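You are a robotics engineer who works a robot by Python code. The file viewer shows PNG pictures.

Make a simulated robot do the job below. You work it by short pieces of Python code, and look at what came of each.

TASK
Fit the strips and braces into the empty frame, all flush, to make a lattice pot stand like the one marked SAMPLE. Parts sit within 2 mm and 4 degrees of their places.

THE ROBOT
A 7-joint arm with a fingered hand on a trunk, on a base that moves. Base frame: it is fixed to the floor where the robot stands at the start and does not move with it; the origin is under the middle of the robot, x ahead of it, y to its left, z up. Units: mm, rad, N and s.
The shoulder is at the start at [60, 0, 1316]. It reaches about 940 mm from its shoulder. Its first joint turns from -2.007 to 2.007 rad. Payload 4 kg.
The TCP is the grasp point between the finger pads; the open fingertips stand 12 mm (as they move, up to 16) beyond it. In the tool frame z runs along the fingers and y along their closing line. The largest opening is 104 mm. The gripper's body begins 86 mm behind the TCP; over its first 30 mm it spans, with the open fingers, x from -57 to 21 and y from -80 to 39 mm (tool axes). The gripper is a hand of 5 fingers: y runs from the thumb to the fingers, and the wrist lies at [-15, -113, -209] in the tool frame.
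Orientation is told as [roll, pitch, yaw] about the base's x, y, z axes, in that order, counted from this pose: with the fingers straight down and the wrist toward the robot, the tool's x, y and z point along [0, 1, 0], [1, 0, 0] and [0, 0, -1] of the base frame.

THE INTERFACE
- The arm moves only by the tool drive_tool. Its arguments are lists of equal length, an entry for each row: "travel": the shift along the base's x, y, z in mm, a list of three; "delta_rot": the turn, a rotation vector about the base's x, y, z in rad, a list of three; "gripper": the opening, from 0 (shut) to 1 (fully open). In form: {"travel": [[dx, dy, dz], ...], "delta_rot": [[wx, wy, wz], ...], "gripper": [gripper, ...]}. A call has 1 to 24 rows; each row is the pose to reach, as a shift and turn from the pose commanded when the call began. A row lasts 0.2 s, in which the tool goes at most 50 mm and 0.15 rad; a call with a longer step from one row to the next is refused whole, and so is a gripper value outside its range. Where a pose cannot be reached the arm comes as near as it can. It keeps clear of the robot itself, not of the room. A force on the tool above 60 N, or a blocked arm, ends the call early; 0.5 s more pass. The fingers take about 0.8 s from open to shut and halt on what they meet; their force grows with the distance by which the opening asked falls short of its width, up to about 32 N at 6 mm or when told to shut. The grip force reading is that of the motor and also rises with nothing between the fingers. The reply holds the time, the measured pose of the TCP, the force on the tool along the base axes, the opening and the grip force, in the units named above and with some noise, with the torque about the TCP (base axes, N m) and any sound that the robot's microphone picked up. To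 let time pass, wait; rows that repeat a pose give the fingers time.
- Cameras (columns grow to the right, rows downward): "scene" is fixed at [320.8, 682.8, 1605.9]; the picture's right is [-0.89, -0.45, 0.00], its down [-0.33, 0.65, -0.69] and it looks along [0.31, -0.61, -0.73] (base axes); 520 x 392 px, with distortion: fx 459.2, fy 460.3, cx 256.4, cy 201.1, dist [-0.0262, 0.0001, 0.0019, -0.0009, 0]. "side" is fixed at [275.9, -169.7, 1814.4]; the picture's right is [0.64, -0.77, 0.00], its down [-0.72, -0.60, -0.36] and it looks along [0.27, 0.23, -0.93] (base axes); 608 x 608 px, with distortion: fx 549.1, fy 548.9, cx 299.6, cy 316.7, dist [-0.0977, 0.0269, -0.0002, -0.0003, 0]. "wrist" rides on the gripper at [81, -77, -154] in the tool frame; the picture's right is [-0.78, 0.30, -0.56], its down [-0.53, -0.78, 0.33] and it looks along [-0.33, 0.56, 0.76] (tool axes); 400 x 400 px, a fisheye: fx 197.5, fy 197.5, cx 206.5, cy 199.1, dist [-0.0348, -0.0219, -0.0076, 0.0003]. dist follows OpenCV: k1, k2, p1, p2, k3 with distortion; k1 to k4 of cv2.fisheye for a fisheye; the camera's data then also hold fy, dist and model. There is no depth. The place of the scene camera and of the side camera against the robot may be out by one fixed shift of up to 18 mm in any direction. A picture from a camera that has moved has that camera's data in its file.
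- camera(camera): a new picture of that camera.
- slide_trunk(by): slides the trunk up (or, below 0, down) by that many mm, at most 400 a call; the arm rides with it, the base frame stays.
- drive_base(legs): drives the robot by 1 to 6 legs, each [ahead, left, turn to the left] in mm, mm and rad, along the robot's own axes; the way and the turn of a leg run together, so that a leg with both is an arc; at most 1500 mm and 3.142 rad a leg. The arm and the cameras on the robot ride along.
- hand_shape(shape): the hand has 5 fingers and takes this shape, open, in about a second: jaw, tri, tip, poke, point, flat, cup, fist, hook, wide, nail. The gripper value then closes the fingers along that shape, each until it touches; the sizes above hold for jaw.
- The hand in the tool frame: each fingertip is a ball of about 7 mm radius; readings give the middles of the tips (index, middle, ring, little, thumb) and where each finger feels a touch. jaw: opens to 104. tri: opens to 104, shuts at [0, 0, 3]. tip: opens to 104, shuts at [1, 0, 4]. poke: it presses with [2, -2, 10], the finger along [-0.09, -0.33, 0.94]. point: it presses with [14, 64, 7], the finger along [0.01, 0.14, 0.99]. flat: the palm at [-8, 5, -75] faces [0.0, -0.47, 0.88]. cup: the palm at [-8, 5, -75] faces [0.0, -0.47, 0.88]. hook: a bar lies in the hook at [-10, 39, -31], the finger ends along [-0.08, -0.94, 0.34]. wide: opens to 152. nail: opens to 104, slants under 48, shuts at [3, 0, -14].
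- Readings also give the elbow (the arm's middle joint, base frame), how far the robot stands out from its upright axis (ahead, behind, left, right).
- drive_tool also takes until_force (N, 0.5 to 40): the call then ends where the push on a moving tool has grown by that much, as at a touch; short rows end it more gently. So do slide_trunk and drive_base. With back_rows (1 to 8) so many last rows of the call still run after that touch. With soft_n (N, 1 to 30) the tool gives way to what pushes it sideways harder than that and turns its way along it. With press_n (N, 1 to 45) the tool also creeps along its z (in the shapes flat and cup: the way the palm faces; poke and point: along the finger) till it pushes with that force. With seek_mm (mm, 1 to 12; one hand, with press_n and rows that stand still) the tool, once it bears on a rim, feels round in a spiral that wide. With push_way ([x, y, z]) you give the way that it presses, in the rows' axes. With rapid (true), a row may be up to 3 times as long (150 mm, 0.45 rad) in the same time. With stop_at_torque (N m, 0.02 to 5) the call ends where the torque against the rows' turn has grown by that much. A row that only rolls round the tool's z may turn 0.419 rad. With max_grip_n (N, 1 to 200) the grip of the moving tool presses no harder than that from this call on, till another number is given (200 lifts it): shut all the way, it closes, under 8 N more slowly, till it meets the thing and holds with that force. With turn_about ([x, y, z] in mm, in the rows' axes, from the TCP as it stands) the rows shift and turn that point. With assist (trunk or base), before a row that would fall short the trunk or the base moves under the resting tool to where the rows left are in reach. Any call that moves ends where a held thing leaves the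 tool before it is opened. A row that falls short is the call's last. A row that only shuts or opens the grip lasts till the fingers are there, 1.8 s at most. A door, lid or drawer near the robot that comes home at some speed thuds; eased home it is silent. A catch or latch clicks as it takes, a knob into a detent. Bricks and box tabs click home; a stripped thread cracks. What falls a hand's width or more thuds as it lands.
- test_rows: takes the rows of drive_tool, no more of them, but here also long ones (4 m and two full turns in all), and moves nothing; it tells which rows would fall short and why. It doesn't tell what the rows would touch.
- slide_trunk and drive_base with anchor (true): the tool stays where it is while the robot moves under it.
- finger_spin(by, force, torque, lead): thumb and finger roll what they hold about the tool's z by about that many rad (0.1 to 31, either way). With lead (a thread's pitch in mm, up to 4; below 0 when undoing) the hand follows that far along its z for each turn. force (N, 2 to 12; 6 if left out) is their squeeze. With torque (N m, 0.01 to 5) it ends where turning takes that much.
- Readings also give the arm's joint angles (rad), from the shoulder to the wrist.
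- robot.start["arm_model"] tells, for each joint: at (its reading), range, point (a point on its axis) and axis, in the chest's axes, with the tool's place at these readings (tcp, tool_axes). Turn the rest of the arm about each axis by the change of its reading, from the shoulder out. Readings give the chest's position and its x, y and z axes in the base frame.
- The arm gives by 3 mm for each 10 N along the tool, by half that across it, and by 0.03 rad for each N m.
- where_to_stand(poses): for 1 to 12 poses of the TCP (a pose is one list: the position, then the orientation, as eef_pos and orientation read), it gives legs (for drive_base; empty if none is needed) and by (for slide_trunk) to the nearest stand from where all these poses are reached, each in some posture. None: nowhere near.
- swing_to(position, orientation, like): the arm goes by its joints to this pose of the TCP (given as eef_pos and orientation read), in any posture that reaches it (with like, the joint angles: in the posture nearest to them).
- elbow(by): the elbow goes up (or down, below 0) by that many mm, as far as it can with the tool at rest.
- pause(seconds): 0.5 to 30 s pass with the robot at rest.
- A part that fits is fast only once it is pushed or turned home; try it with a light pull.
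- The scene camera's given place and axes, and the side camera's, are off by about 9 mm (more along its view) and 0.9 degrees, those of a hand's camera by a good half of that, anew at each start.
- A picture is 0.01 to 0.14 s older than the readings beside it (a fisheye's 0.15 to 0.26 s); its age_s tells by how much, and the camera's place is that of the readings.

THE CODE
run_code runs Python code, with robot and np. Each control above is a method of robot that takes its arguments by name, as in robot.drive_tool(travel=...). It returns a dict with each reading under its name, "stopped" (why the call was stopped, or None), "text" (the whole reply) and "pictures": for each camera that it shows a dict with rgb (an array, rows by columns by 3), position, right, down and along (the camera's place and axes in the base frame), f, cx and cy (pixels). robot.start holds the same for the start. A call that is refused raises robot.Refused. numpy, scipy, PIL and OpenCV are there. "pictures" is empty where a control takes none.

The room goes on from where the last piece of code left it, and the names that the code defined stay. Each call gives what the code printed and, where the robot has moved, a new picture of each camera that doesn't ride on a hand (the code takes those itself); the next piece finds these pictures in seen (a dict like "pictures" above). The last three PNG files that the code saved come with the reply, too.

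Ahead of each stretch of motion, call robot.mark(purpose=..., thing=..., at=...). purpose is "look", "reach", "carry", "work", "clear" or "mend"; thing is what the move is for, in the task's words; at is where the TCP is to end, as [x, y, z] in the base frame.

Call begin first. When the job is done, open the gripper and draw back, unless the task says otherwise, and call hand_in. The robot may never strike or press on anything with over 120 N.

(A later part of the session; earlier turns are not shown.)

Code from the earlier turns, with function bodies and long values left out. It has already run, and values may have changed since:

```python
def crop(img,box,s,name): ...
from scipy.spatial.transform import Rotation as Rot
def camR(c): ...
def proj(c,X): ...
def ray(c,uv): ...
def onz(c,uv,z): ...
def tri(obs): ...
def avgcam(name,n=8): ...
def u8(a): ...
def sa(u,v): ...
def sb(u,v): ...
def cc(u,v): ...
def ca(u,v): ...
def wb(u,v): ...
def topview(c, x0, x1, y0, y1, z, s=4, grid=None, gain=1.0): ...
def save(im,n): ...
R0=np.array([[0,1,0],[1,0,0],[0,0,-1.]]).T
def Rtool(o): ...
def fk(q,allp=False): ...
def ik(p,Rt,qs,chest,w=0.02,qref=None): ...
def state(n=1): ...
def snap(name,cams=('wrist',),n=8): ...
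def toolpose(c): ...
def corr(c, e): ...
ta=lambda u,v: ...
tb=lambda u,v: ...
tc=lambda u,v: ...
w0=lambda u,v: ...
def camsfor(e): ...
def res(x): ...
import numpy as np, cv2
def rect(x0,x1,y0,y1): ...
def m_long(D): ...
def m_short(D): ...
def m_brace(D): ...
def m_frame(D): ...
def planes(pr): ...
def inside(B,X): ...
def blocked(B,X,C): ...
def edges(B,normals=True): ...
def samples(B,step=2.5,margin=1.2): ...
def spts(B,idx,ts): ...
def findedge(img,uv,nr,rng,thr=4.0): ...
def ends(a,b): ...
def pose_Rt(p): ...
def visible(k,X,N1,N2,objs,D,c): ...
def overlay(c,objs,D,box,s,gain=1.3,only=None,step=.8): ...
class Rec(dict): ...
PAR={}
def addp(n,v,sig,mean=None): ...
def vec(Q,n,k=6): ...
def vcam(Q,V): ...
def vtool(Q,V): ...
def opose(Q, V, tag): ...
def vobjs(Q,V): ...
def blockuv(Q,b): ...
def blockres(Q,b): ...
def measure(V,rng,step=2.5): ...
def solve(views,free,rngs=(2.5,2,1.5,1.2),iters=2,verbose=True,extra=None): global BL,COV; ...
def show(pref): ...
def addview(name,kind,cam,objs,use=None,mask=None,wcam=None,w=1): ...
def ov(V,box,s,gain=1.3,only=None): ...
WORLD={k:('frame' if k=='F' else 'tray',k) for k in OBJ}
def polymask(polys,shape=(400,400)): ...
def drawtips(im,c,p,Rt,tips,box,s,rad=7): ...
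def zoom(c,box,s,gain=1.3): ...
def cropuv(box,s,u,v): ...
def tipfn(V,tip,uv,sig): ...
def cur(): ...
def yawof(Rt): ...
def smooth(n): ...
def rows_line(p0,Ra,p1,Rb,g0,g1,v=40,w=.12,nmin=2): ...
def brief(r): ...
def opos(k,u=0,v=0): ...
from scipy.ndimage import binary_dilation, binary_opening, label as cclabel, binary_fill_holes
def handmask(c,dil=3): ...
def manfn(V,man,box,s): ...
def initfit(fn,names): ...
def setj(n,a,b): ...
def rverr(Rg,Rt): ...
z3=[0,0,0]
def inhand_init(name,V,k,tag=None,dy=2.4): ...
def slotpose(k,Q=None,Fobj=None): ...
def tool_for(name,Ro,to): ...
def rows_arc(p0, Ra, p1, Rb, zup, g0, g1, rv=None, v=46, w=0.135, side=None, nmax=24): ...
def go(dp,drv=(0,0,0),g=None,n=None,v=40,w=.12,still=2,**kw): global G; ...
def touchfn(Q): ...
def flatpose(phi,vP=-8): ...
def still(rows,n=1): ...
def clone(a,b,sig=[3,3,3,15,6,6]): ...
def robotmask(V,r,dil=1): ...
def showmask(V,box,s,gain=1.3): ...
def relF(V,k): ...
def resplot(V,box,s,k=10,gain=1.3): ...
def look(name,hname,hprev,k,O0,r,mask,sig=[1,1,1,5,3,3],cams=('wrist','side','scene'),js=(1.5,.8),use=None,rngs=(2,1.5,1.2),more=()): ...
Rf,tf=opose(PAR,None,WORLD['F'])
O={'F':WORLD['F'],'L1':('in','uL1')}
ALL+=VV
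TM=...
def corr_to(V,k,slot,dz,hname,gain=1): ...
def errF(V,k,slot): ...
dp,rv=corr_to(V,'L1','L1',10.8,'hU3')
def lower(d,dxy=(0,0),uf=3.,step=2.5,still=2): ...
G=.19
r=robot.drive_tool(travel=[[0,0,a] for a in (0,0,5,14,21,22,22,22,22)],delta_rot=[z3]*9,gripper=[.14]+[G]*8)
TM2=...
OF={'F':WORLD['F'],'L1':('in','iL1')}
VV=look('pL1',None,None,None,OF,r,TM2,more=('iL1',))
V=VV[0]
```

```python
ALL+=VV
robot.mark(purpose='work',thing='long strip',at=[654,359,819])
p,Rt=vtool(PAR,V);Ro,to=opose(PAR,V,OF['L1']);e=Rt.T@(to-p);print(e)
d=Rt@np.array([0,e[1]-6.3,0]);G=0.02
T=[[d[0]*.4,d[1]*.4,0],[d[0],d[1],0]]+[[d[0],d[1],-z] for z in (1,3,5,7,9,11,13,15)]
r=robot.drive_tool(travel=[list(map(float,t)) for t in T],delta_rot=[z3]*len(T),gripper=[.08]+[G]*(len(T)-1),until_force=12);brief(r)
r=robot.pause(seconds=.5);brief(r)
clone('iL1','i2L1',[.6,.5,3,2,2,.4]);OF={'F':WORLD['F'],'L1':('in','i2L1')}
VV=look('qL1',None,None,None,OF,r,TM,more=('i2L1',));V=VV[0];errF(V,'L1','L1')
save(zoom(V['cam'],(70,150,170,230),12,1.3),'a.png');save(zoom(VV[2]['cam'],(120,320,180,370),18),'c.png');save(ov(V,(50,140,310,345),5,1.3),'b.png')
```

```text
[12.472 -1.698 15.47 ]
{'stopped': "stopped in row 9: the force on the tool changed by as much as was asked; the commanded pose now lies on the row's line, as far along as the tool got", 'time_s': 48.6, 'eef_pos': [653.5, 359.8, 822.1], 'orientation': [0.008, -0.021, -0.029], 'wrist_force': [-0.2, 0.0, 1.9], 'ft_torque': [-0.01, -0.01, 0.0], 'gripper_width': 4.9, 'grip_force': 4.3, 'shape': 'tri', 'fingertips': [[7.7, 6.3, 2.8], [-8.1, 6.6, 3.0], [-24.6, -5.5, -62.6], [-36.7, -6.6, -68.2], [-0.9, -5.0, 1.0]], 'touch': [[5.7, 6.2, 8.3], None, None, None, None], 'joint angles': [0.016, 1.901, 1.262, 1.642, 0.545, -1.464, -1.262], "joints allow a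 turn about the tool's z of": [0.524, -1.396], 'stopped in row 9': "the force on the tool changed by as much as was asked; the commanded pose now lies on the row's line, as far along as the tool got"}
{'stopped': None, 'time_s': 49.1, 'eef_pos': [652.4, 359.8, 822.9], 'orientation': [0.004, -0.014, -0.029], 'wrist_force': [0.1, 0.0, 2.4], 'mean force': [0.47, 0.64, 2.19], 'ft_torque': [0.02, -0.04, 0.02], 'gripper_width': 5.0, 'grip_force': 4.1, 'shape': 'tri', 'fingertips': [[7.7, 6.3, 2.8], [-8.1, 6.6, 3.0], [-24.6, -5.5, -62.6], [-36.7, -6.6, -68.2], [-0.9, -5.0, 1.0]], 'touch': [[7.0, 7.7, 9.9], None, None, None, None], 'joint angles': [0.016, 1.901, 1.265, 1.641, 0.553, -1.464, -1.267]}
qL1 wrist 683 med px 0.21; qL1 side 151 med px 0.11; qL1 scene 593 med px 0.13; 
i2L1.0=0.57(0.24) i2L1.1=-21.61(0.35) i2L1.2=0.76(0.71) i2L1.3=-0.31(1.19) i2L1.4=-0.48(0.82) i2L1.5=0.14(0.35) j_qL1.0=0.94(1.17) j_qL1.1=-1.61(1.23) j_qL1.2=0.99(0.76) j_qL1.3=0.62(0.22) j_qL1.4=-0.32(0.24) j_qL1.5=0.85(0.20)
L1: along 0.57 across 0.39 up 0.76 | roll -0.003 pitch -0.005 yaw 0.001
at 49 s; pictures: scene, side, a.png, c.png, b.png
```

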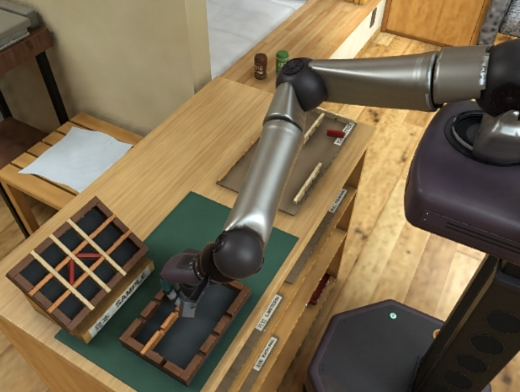

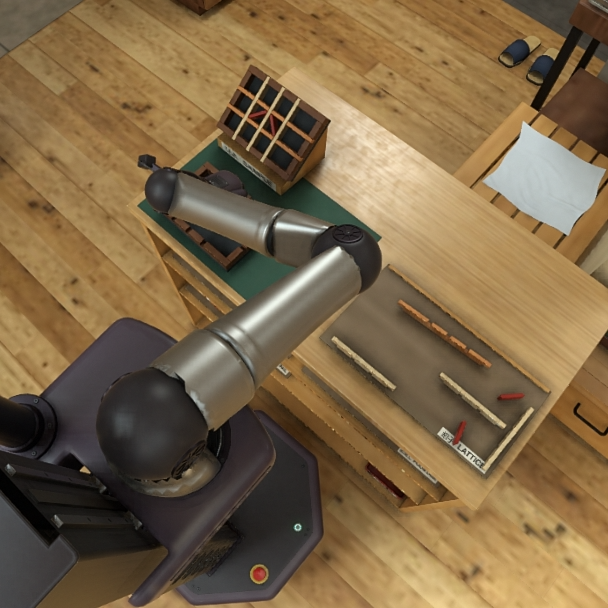

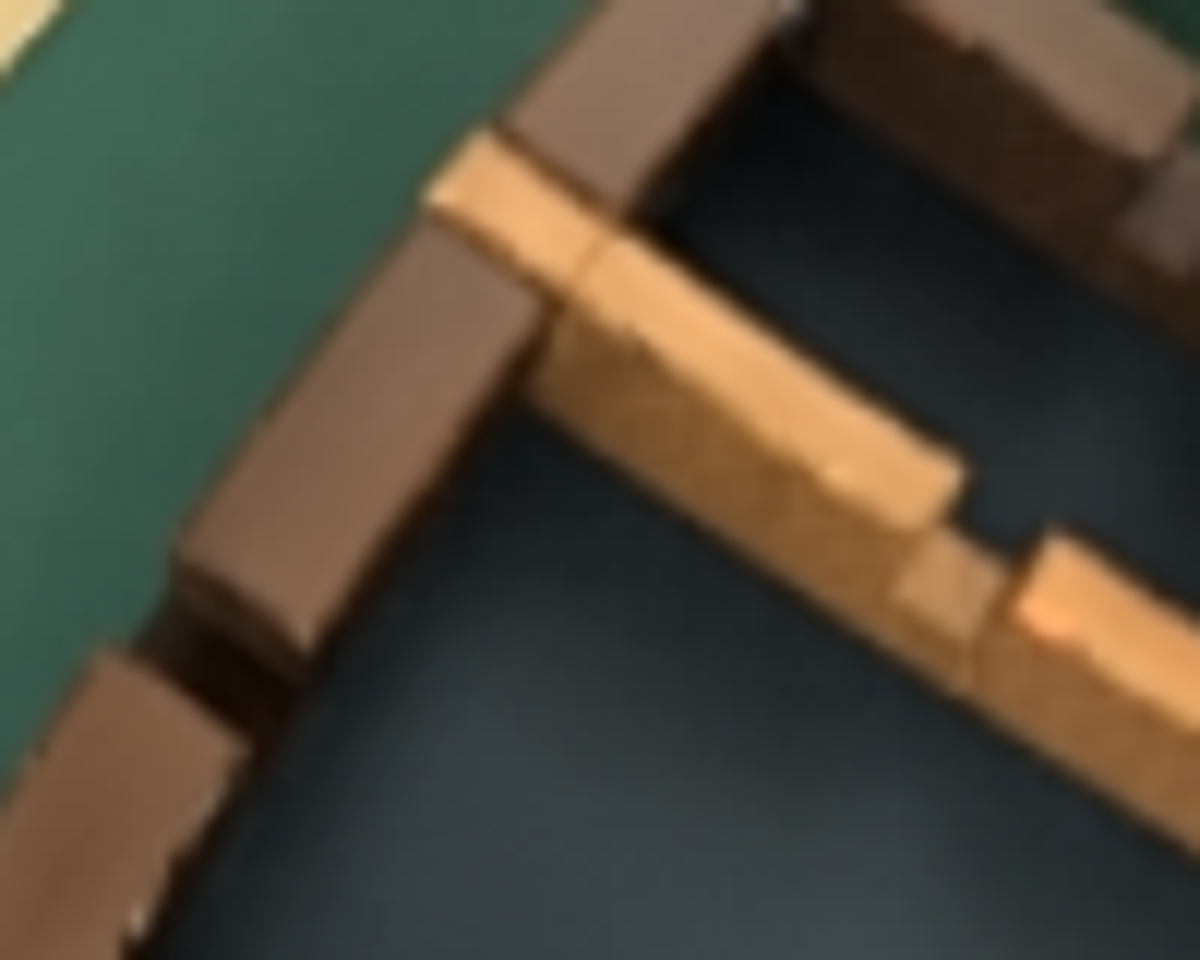

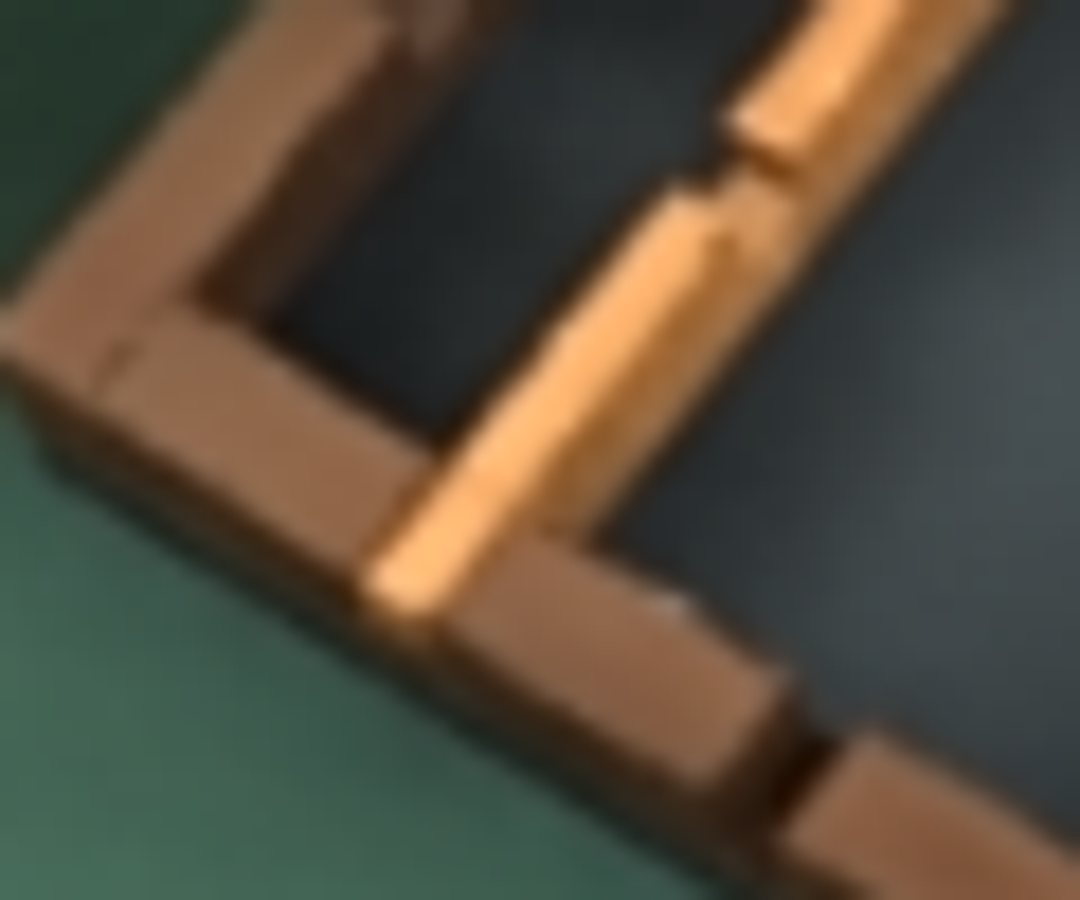

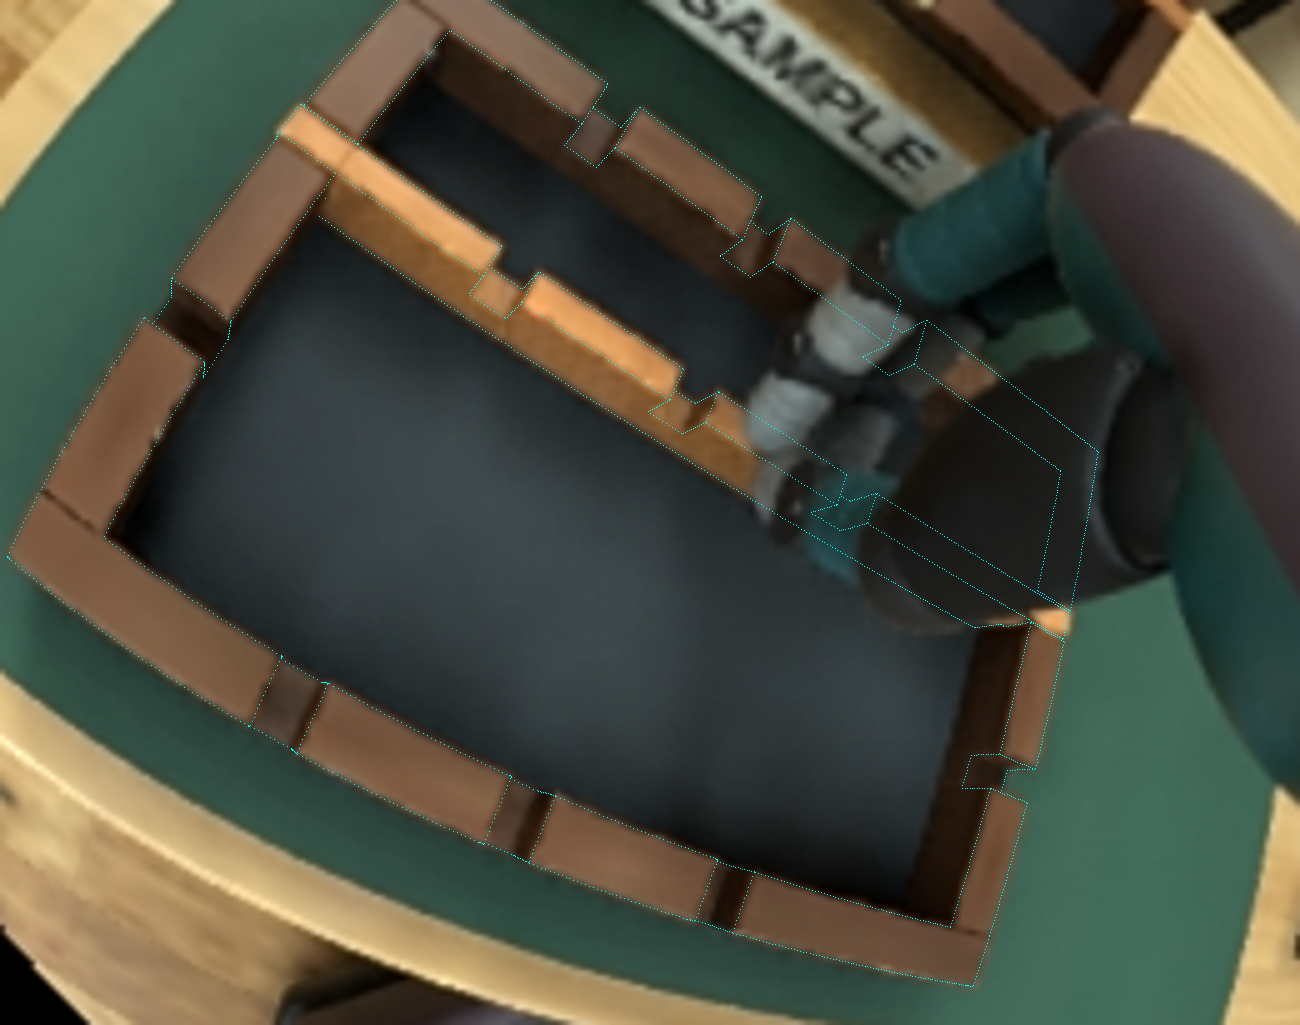

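```python
def rows_arc(p0,Ra,p1,Rb,zup,g0,g1,rv=None,v=46,w=.135,side=None,a=.12,b=.82,c=.35,d=.55,ramp0=(.22,.5,.8),ramp1=(.8,.55,.35,.2,.09),ra=None,rb=None,ga=None,gb=None):
    rv=Rot.from_matrix(Rb@Ra.T).as_rotvec() if rv is None else rv
    t=np.linspace(0,1,1601); ss=lambda x:(lambda y:y*y*(3-2*y))(np.clip(x,0,1))
    h=ss((t-a)/(b-a)); up=ss(t/c); dn=ss((t-d)/(1-d)); ra=a if ra is None else ra; rb=b if rb is None else rb; hr=ss((t-ra)/(rb-ra))
    ga=a if ga is None else ga; gb=(a+b)/2 if gb is None else gb; hg=ss((t-ga)/(gb-ga))
    Pp=np.c_[p0[0]+(p1[0]-p0[0])*h,p0[1]+(p1[1]-p0[1])*h,p0[2]+(zup-p0[2])*up+(p1[2]-zup)*dn]
    if side is not None: Pp[:,:2]+=np.outer(np.sin(np.pi*h),side)
    ang=np.linalg.norm(rv(1)) if callable(rv) else np.linalg.norm(rv)
    cost=np.maximum(np.linalg.norm(np.diff(Pp,axis=0),axis=1)/v,np.diff(hr)*ang/w)+1e-9; cum=np.r_[0,np.cumsum(cost)]
    n=int(np.ceil(max(cum[-1]-sum(ramp0)-sum(ramp1),0))); st=np.array(list(ramp0)+[1]*n+list(ramp1)); cc_=np.cumsum(st)/st.sum()*cum[-1]
    ti=np.interp(cc_,cum,t); ti[-1]=1; hh=np.interp(ti,t,hr); PP=np.stack([np.interp(ti,t,Pp[:,i]) for i in range(3)],1)
    Rs=[(rv(x) if callable(rv) else rv*x) for x in hh]
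    return dict(travel=[list(map(float,x-p0)) for x in PP],delta_rot=[list(map(float,x)) for x in Rs],gripper=[float(g0+(g1-g0)*x) for x in np.interp(ti,t,hg)])
def grip_pose(k,u,flip=False,depth=5.5,y=0.,tag=None,V=None):
    Ro,to=opose(PAR,V,tag or WORLD[k]);yaw=np.arctan2(Ro[1,0],Ro[0,0])-np.pi/2+(np.pi if flip else 0);Rg=Rtool([0,0,yaw])
    return to+Ro@np.array([u,0,0.])-Rg@np.array([0,y,-depth]),Rg
p,Rt=vtool(PAR,V);pg,Rg=grip_pose('L2',-12,True,y=-.3);print(pg,yawof(Rg))
rows=still(rows_arc(p,Rt,pg,Rg,868,G,.2),2);print(np.c_[np.round(rows['travel']),rows['gripper']]);print(robot.test_rows(**rows)['text'])
robot.mark(purpose='reach',thing='long strip',at=[float(x) for x in pg])
r=robot.drive_tool(**rows);G=.2;brief(r)
OT={k:WORLD[k] for k in('L2','S1','S2','S3','B1','B2')}
VV=look('gL2',None,None,None,OT,r,TM2,cams=('wrist',),use=['L2','S1','S2']);V=VV[0]
p,Rt=vtool(PAR,V);print('error in tool',Rt.T@(pg-p),rverr(Rg,Rt))
save(drawtips(ov(V,(50,120,310,345),5,1.3),vcam(PAR,V),p,Rt,r['fingertips'],(50,120),5),'a.png')
```

```text
[ 727.932 -139.645  800.993] [0.   0.   0.03]
[[   0.       0.      10.       0.02 ]
 [   2.     -14.      25.       0.038]
 [   7.     -47.      37.       0.078]
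 [  14.     -91.      44.       0.122]
 [  20.    -135.      45.       0.158]
 [  27.    -179.      45.       0.183]
 [  33.    -224.      45.       0.198]
 [  40.    -268.      45.       0.2  ]
 [  46.    -312.      45.       0.2  ]
 [  53.    -357.      45.       0.2  ]
 [  60.    -401.      41.       0.2  ]
 [  66.    -444.      33.       0.2  ]
 [  71.    -478.      21.       0.2  ]
 [  74.    -497.       7.       0.2  ]
 [  74.    -499.      -9.       0.2  ]
 [  74.    -499.     -18.       0.2  ]
 [  74.    -499.     -22.       0.2  ]
 [  74.    -499.     -22.       0.2  ]
 [  74.    -499.     -22.       0.2  ]]
every row is in reach
fingertips at the last pose, as now bent (base frame): [[734.0, -131.0, 797.0], [734.0, -148.0, 798.0], [723.0, -164.0, 863.0], [722.0, -176.0, 868.0], [722.0, -139.0, 799.0]]
{'stopped': None, 'time_s': 53.7, 'eef_pos': [725.2, -140.0, 802.0], 'orientation': [0.002, 0.001, 0.026], 'wrist_force': [-0.3, -0.6, -0.2], 'mean force': [-0.17, -0.28, -0.18], 'ft_torque': [0.01, 0.04, 0.03], 'gripper_width': 21.2, 'grip_force': 0.1, 'shape': 'tri', 'fingertips': [[8.5, 17.0, 3.7], [-9.4, 17.1, 3.4], [-25.0, -7.2, -54.8], [-36.7, -8.7, -62.2], [0.8, -17.9, 2.7]], 'joint angles': [1.169, 1.564, 0.862, 1.716, 0.613, -0.436, -1.887], "joints allow a turn about the tool's z of": [1.222, -2.967]}
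gL2 wrist 467 med px 0.17; 
j_gL2.0=-0.12(1.33) j_gL2.1=0.48(1.36) j_gL2.2=-0.58(0.83) j_gL2.3=-0.87(0.27) j_gL2.4=-0.78(0.29) j_gL2.5=0.28(0.18)
error in tool [ 1.37   3.011 -0.287] [-0.001 -0.003  0.005]
at 54 s; pictures: scene, side, a.png
```

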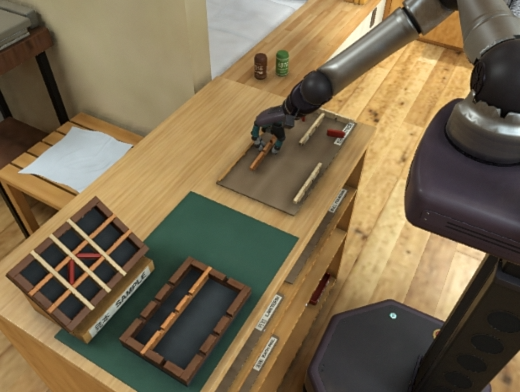

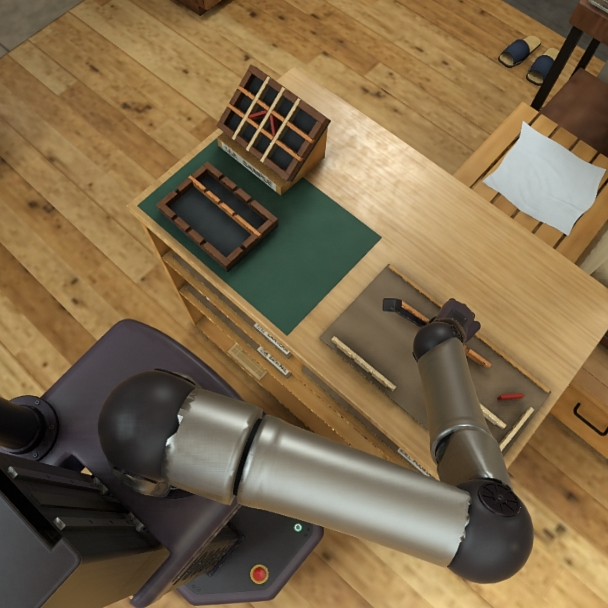

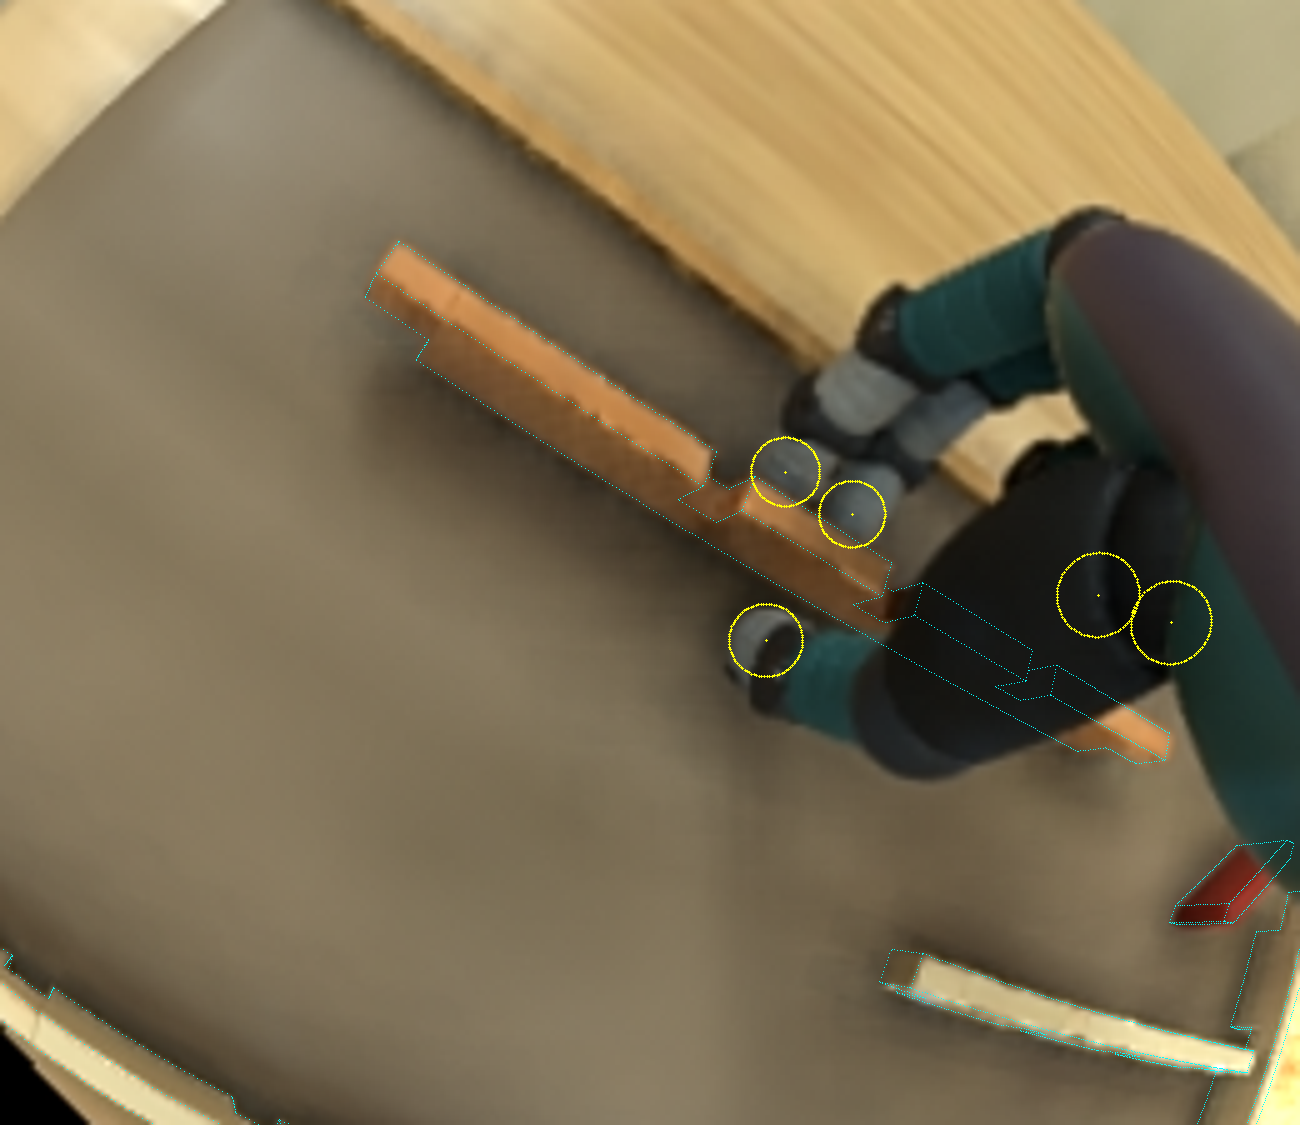

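```python
ALL+=VV
def close_on(dp,rv,force=4):
    global G
    s=[.7,1,1,1,1];gs=[G,min(G,.16),.125,0,0]
    r=robot.drive_tool(travel=[list(map(float,dp*a)) for a in s],delta_rot=[list(map(float,rv*a)) for a in s],gripper=gs,max_grip_n=force);G=0;return r
r=close_on(pg-p,rverr(Rg,Rt));brief(r)
def grasp_look(name,k,Vprev,pg,Rg,r,O0,use,mask=None):
    Rb=Rg@R0.T;R,t=opose(PAR,Vprev,WORLD[k]);x=np.r_[Rb.T@(t-pg),100*Rot.from_matrix(Rb.T@R).as_euler('xyz')]
    for i in range(6): addp(f'{name}_0.{i}',x[i],1)
    return look(name,name+'_h',name+'_0',k,O0,r,TM if mask is None else mask,sig=[2,2,1,12,1.5,3],cams=('wrist',),use=use,rngs=(3,2,1.5,1.2))
VV=grasp_look('cL2','L2',V,pg,Rg,r,OT,['L2','S1','S2']);V=VV[0]
save(ov(V,(50,120,310,345),5,1.3),'a.png')
Ro,to=slotpose('L2');pt,Rtt=tool_for('cL2_h',Ro,to);print(pt,yawof(Rtt))
p,Rt=vtool(PAR,V)
def bigturn(Ra,Rb,sign):
    ya,yb=yawof(Ra)[2],yawof(Rb)[2];dy=(yb-ya)%(2*np.pi) if sign>0 else -((ya-yb)%(2*np.pi))
    rest=Rot.from_matrix(Rb@(Rot.from_rotvec([0,0,dy]).as_matrix()@Ra).T).as_rotvec()
    return lambda a:(Rot.from_rotvec(rest*a)*Rot.from_rotvec([0,0,dy*a])).as_rotvec()
rows=rows_arc(p,Rt,pt+[0,0,26],Rtt,862,0,0,rv=bigturn(Rt,Rtt,1),w=.148,a=.1,b=.9,ra=.06,rb=.97,c=.25,d=.7,side=np.array([-25,0]),ramp0=(.3,.7),ramp1=(.7,.3))
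print(len(rows['travel']));print(np.c_[np.round(rows['travel']),np.round(rows['delta_rot'],2)])
if len(rows['travel'])<=24: print(robot.test_rows(**rows)['text'])
```

```text
{'stopped': None, 'time_s': 56.3, 'eef_pos': [730.7, -138.7, 800.1], 'orientation': [-0.005, -0.001, 0.035], 'wrist_force': [0.5, 0.6, 1.1], 'mean force': [-0.08, 0.09, 0.06], 'ft_torque': [0.02, -0.01, 0.03], 'gripper_width': 3.4, 'grip_force': 4.5, 'shape': 'tri', 'fingertips': [[9.9, 8.4, 5.1], [-8.4, 8.6, 4.3], [-24.9, -6.6, -59.5], [-36.2, -7.6, -65.2], [0.3, -11.0, 3.1]], 'touch': [[8.7, 2.8, 3.8], [-7.5, 4.0, 4.0], None, None, [1.7, -4.6, 3.0]], 'joint angles': [1.164, 1.571, 0.874, 1.71, 0.627, -0.443, -1.915], "joints allow a turn about the tool's z of": [1.222, -2.967]}
cL2 wrist 452 med px 0.17; 
cL2_h.0=0.35(0.43) cL2_h.1=-13.41(0.27) cL2_h.2=5.65(0.72) cL2_h.3=-8.25(1.92) cL2_h.4=-0.07(1.08) cL2_h.5=-155.33(0.61) j_cL2.0=0.41(1.39) j_cL2.1=0.63(1.42) j_cL2.2=-0.32(1.18) j_cL2.3=-1.03(0.31) j_cL2.4=0.03(0.39) j_cL2.5=-0.21(0.41)
[615.32  358.545 804.207] [ 0.002 -0.082  3.076]
23
[[   0.      0.     14.      0.      0.      0.  ]
 [  -3.      7.     41.      0.      0.      0.09]
 [ -11.     29.     57.      0.      0.01    0.24]
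 [ -21.     54.     60.      0.      0.01    0.39]
 [ -30.     80.     60.      0.      0.01    0.54]
 [ -40.    107.     60.      0.01    0.02    0.69]
 [ -49.    134.     60.      0.01    0.02    0.83]
 [ -58.    161.     60.      0.01    0.02    0.98]
 [ -67.    189.     60.      0.02    0.03    1.13]
 [ -74.    217.     60.      0.02    0.03    1.28]
 [ -81.    244.     60.      0.03    0.03    1.42]
 [ -87.    271.     60.      0.03    0.03    1.57]
 [ -92.    299.     60.      0.04    0.03    1.72]
 [ -97.    326.     60.      0.05    0.03    1.87]
 [-100.    352.     60.      0.06    0.03    2.01]
 [-104.    378.     60.      0.06    0.03    2.16]
 [-106.    404.     60.      0.07    0.03    2.31]
 [-109.    429.     60.      0.08    0.03    2.46]
 [-110.    452.     57.      0.09    0.02    2.6 ]
 [-112.    474.     52.      0.1     0.02    2.75]
 [-113.    491.     44.      0.11    0.01    2.9 ]
 [-114.    497.     35.      0.12    0.01    3.  ]
 [-114.    497.     28.      0.12    0.      3.04]]
every row is in reach
fingertips at the last pose, as now bent (base frame): [[608.0, 350.0, 824.0], [608.0, 367.0, 825.0], [630.0, 383.0, 888.0], [631.0, 394.0, 894.0], [627.0, 358.0, 825.0]]
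at 56 s; pictures: scene, side, a.png
```

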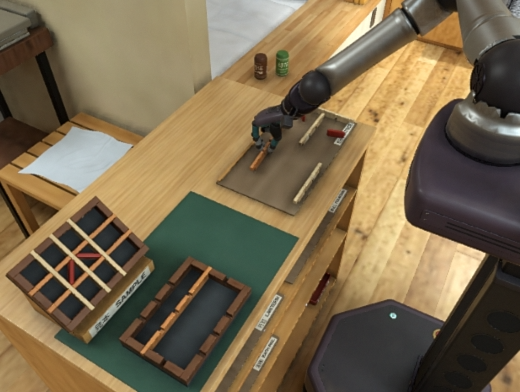

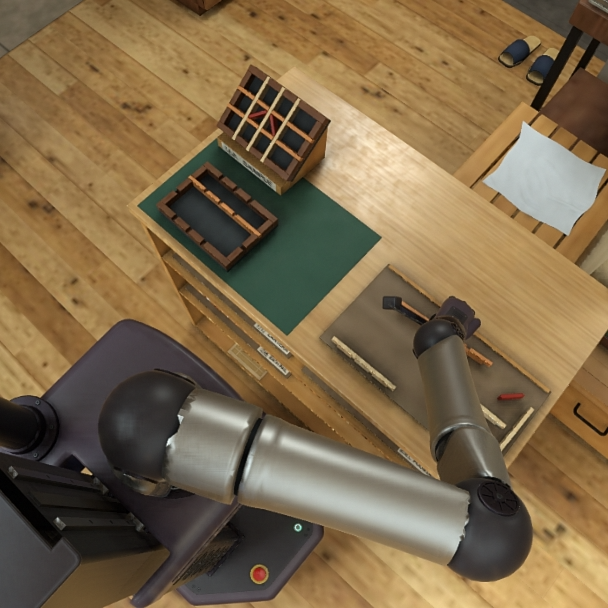

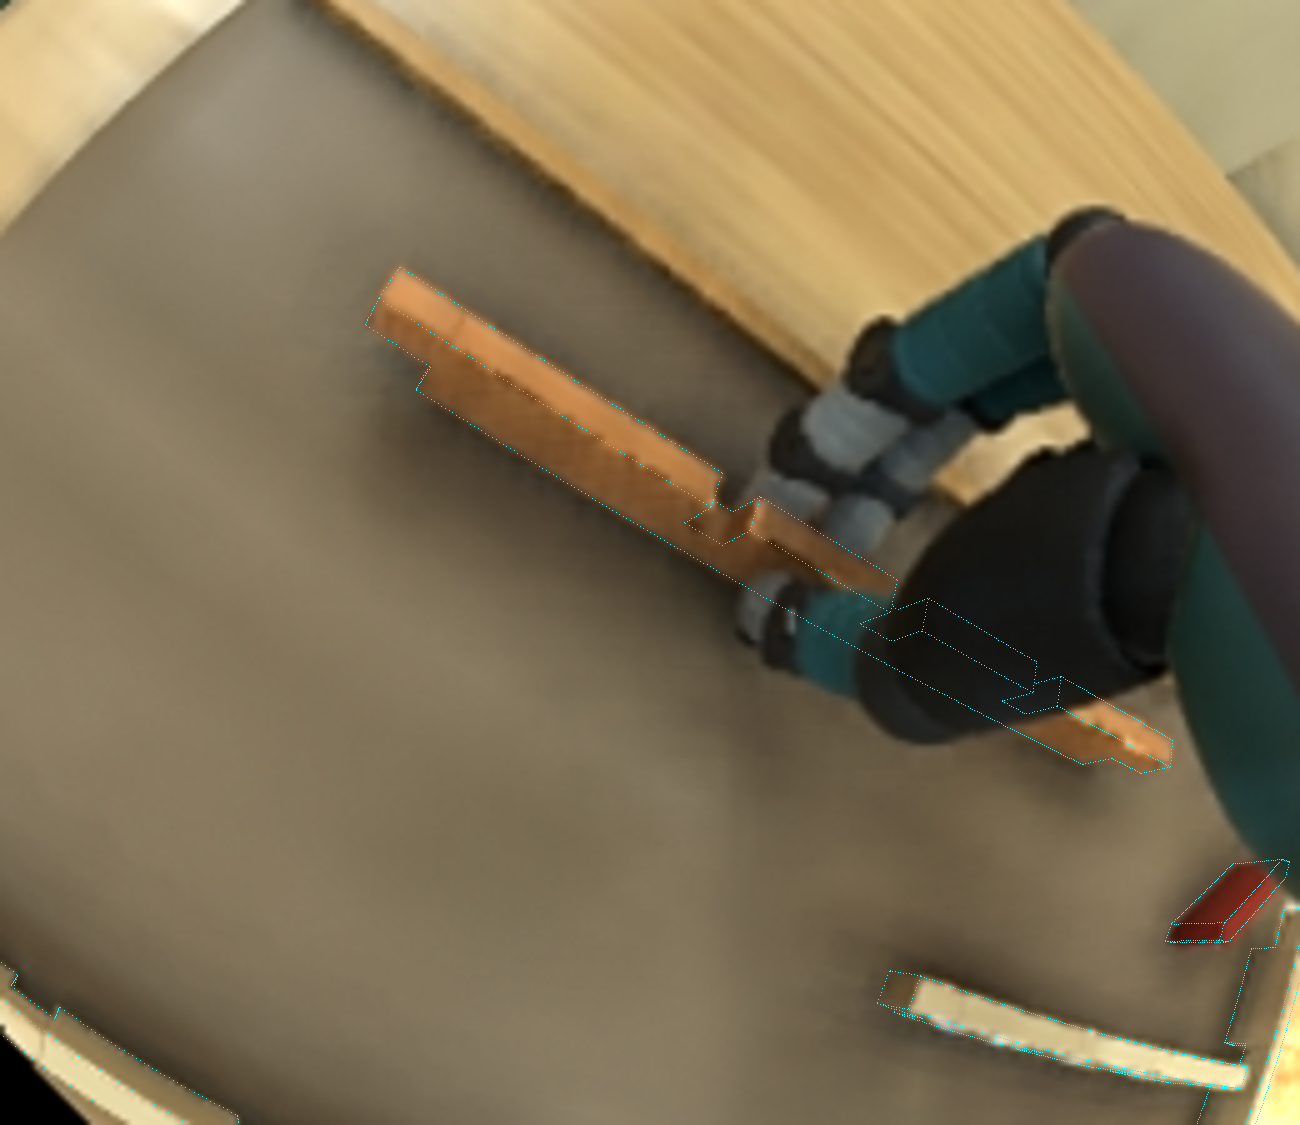

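```python
robot.mark(purpose='carry',thing='long strip',at=[float(x) for x in pt])
r=robot.drive_tool(travel=[[0,0,a] for a in (3,10,16,18,18,18)],delta_rot=[z3]*6,gripper=[0]*6);brief(r)
VV=look('lL2','lL2_h','cL2_h','L2',OT,r,TM,sig=[2,2,1,12,3,3],cams=('wrist',),use=['L2','S1','S2']);V=VV[0]
```

```text
{'stopped': None, 'time_s': 57.7, 'eef_pos': [729.1, -138.4, 818.2], 'orientation': [-0.005, -0.001, 0.035], 'wrist_force': [0.3, 0.9, 0.3], 'mean force': [-0.43, 0.03, -0.42], 'ft_torque': [-0.02, 0.01, -0.01], 'gripper_width': 3.0, 'grip_force': 3.8, 'shape': 'tri', 'fingertips': [[9.9, 8.4, 5.1], [-8.4, 8.6, 4.3], [-24.7, -6.2, -62.3], [-35.8, -6.1, -67.9], [0.3, -11.0, 3.1]], 'touch': [[9.3, 3.0, 4.5], [-8.0, 3.7, 3.9], None, None, [1.0, -4.5, 3.0]], 'joint angles': [1.162, 1.518, 0.874, 1.738, 0.661, -0.438, -1.906], "joints allow a turn about the tool's z of": [1.396, -2.967]}
lL2 wrist 477 med px 0.22; 
lL2_h.0=0.18(0.44) lL2_h.1=-13.13(0.27) lL2_h.2=5.44(0.73) lL2_h.3=-10.23(2.86) lL2_h.4=-1.30(1.45) lL2_h.5=-153.89(0.78) j_lL2.0=0.62(1.39) j_lL2.1=0.74(1.41) j_lL2.2=-0.60(1.14) j_lL2.3=-1.12(0.31) j_lL2.4=0.38(0.39) j_lL2.5=-0.18(0.43)
at 58 s; pictures: scene, side
```

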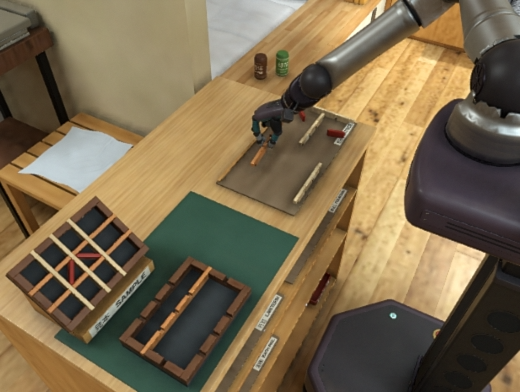

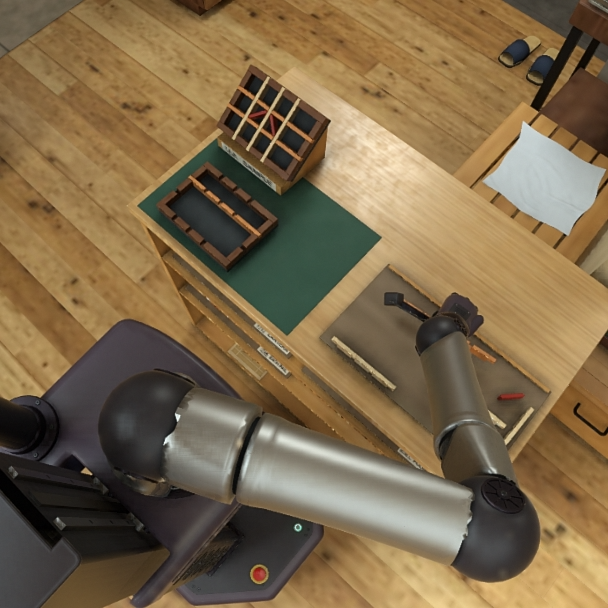

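```python
for i in (3,): PAR['lL2_h.3']=-9.
pt,Rtt=tool_for('lL2_h',Ro,to);p,Rt=vtool(PAR,V)
rows=rows_arc(p,Rt,pt+[0,0,28],Rtt,848,0,0,rv=bigturn(Rt,Rtt,1),w=.147,a=.04,b=.93,ra=.02,rb=.98,c=.2,d=.78,side=np.array([-20,0]),ramp0=(.3,.7),ramp1=(.75,.45,.2))
print(len(rows['travel']));t_=robot.test_rows(**rows)['text'];print(t_)
assert t_.startswith('every row')
r=robot.drive_tool(**rows);brief(r)
r=robot.pause(seconds=.5);brief(r)
OF={'F':WORLD['F'],'L1':('in','i2L1')}
VV=look('aL2','aL2_h','lL2_h','L2',OF,r,TM,sig=[2,2,1.5,12,3,3],js=(3,2),rngs=(4,3,2,1.5,1.2));V=VV[0];errF(V,'L2','L2')
save(ov(V,(80,90,340,320),5,1.3),'a.png');save(showmask(VV[1],(150,145,300,280),7),'b.png');save(showmask(VV[2],(110,235,270,392),7),'c.png')
```

```text
24
every row is in reach
fingertips at the last pose, as now bent (base frame): [[607.0, 351.0, 828.0], [607.0, 369.0, 829.0], [630.0, 385.0, 893.0], [631.0, 396.0, 899.0], [627.0, 359.0, 829.0]]
{'stopped': None, 'time_s': 63.8, 'eef_pos': [614.2, 360.4, 833.0], 'orientation': [0.014, -0.09, 3.063], 'wrist_force': [0.1, -0.2, -0.7], 'ft_torque': [-0.01, 0.02, 0.04], 'gripper_width': 3.6, 'grip_force': 4.0, 'shape': 'tri', 'fingertips': [[8.2, 8.1, 3.5], [-8.7, 8.1, 3.6], [-24.7, -6.2, -62.3], [-35.8, -6.1, -67.9], [1.6, -10.7, 3.4]], 'touch': [[9.6, 3.1, 4.6], [-9.1, 3.3, 3.9], None, None, [0.7, -5.1, 2.8]], 'joint angles': [-0.422, 1.51, 0.459, 0.866, -0.035, 1.4, -2.445], "joints allow a turn about the tool's z of": [6.283, -0.873]}
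{'stopped': None, 'time_s': 64.3, 'eef_pos': [614.7, 360.3, 833.0], 'orientation': [0.014, -0.09, 3.063], 'wrist_force': [0.1, 0.5, 0.7], 'mean force': [-0.01, 0.16, -0.38], 'ft_torque': [-0.01, -0.03, -0.02], 'gripper_width': 3.6, 'grip_force': 4.3, 'shape': 'tri', 'fingertips': [[8.2, 8.1, 3.5], [-8.7, 8.1, 3.6], [-24.7, -6.2, -62.3], [-35.8, -6.1, -67.9], [1.6, -10.7, 3.4]], 'touch': [[9.0, 2.3, 3.6], [-9.2, 3.1, 4.7], None, None, [1.1, -5.4, 3.4]], 'joint angles': [-0.422, 1.51, 0.459, 0.864, -0.035, 1.4, -2.445]}
aL2 wrist 905 med px 0.22; aL2 side 71 med px 0.12; aL2 scene 868 med px 0.15; 
aL2_h.0=-0.09(0.17) aL2_h.1=-13.41(0.22) aL2_h.2=5.38(0.27) aL2_h.3=-8.91(1.59) aL2_h.4=0.86(0.36) aL2_h.5=-154.82(0.19) j_aL2.0=-1.23(1.68) j_aL2.1=0.89(1.92) j_aL2.2=-0.28(0.82) j_aL2.3=-0.24(0.34) j_aL2.4=-0.81(0.31) j_aL2.5=0.43(0.30)
L2: along -1.26 across -0.20 up 27.32 | roll 0.002 pitch 0.022 yaw -0.006
at 64 s; pictures: scene, side, a.png, b.png, c.png
```

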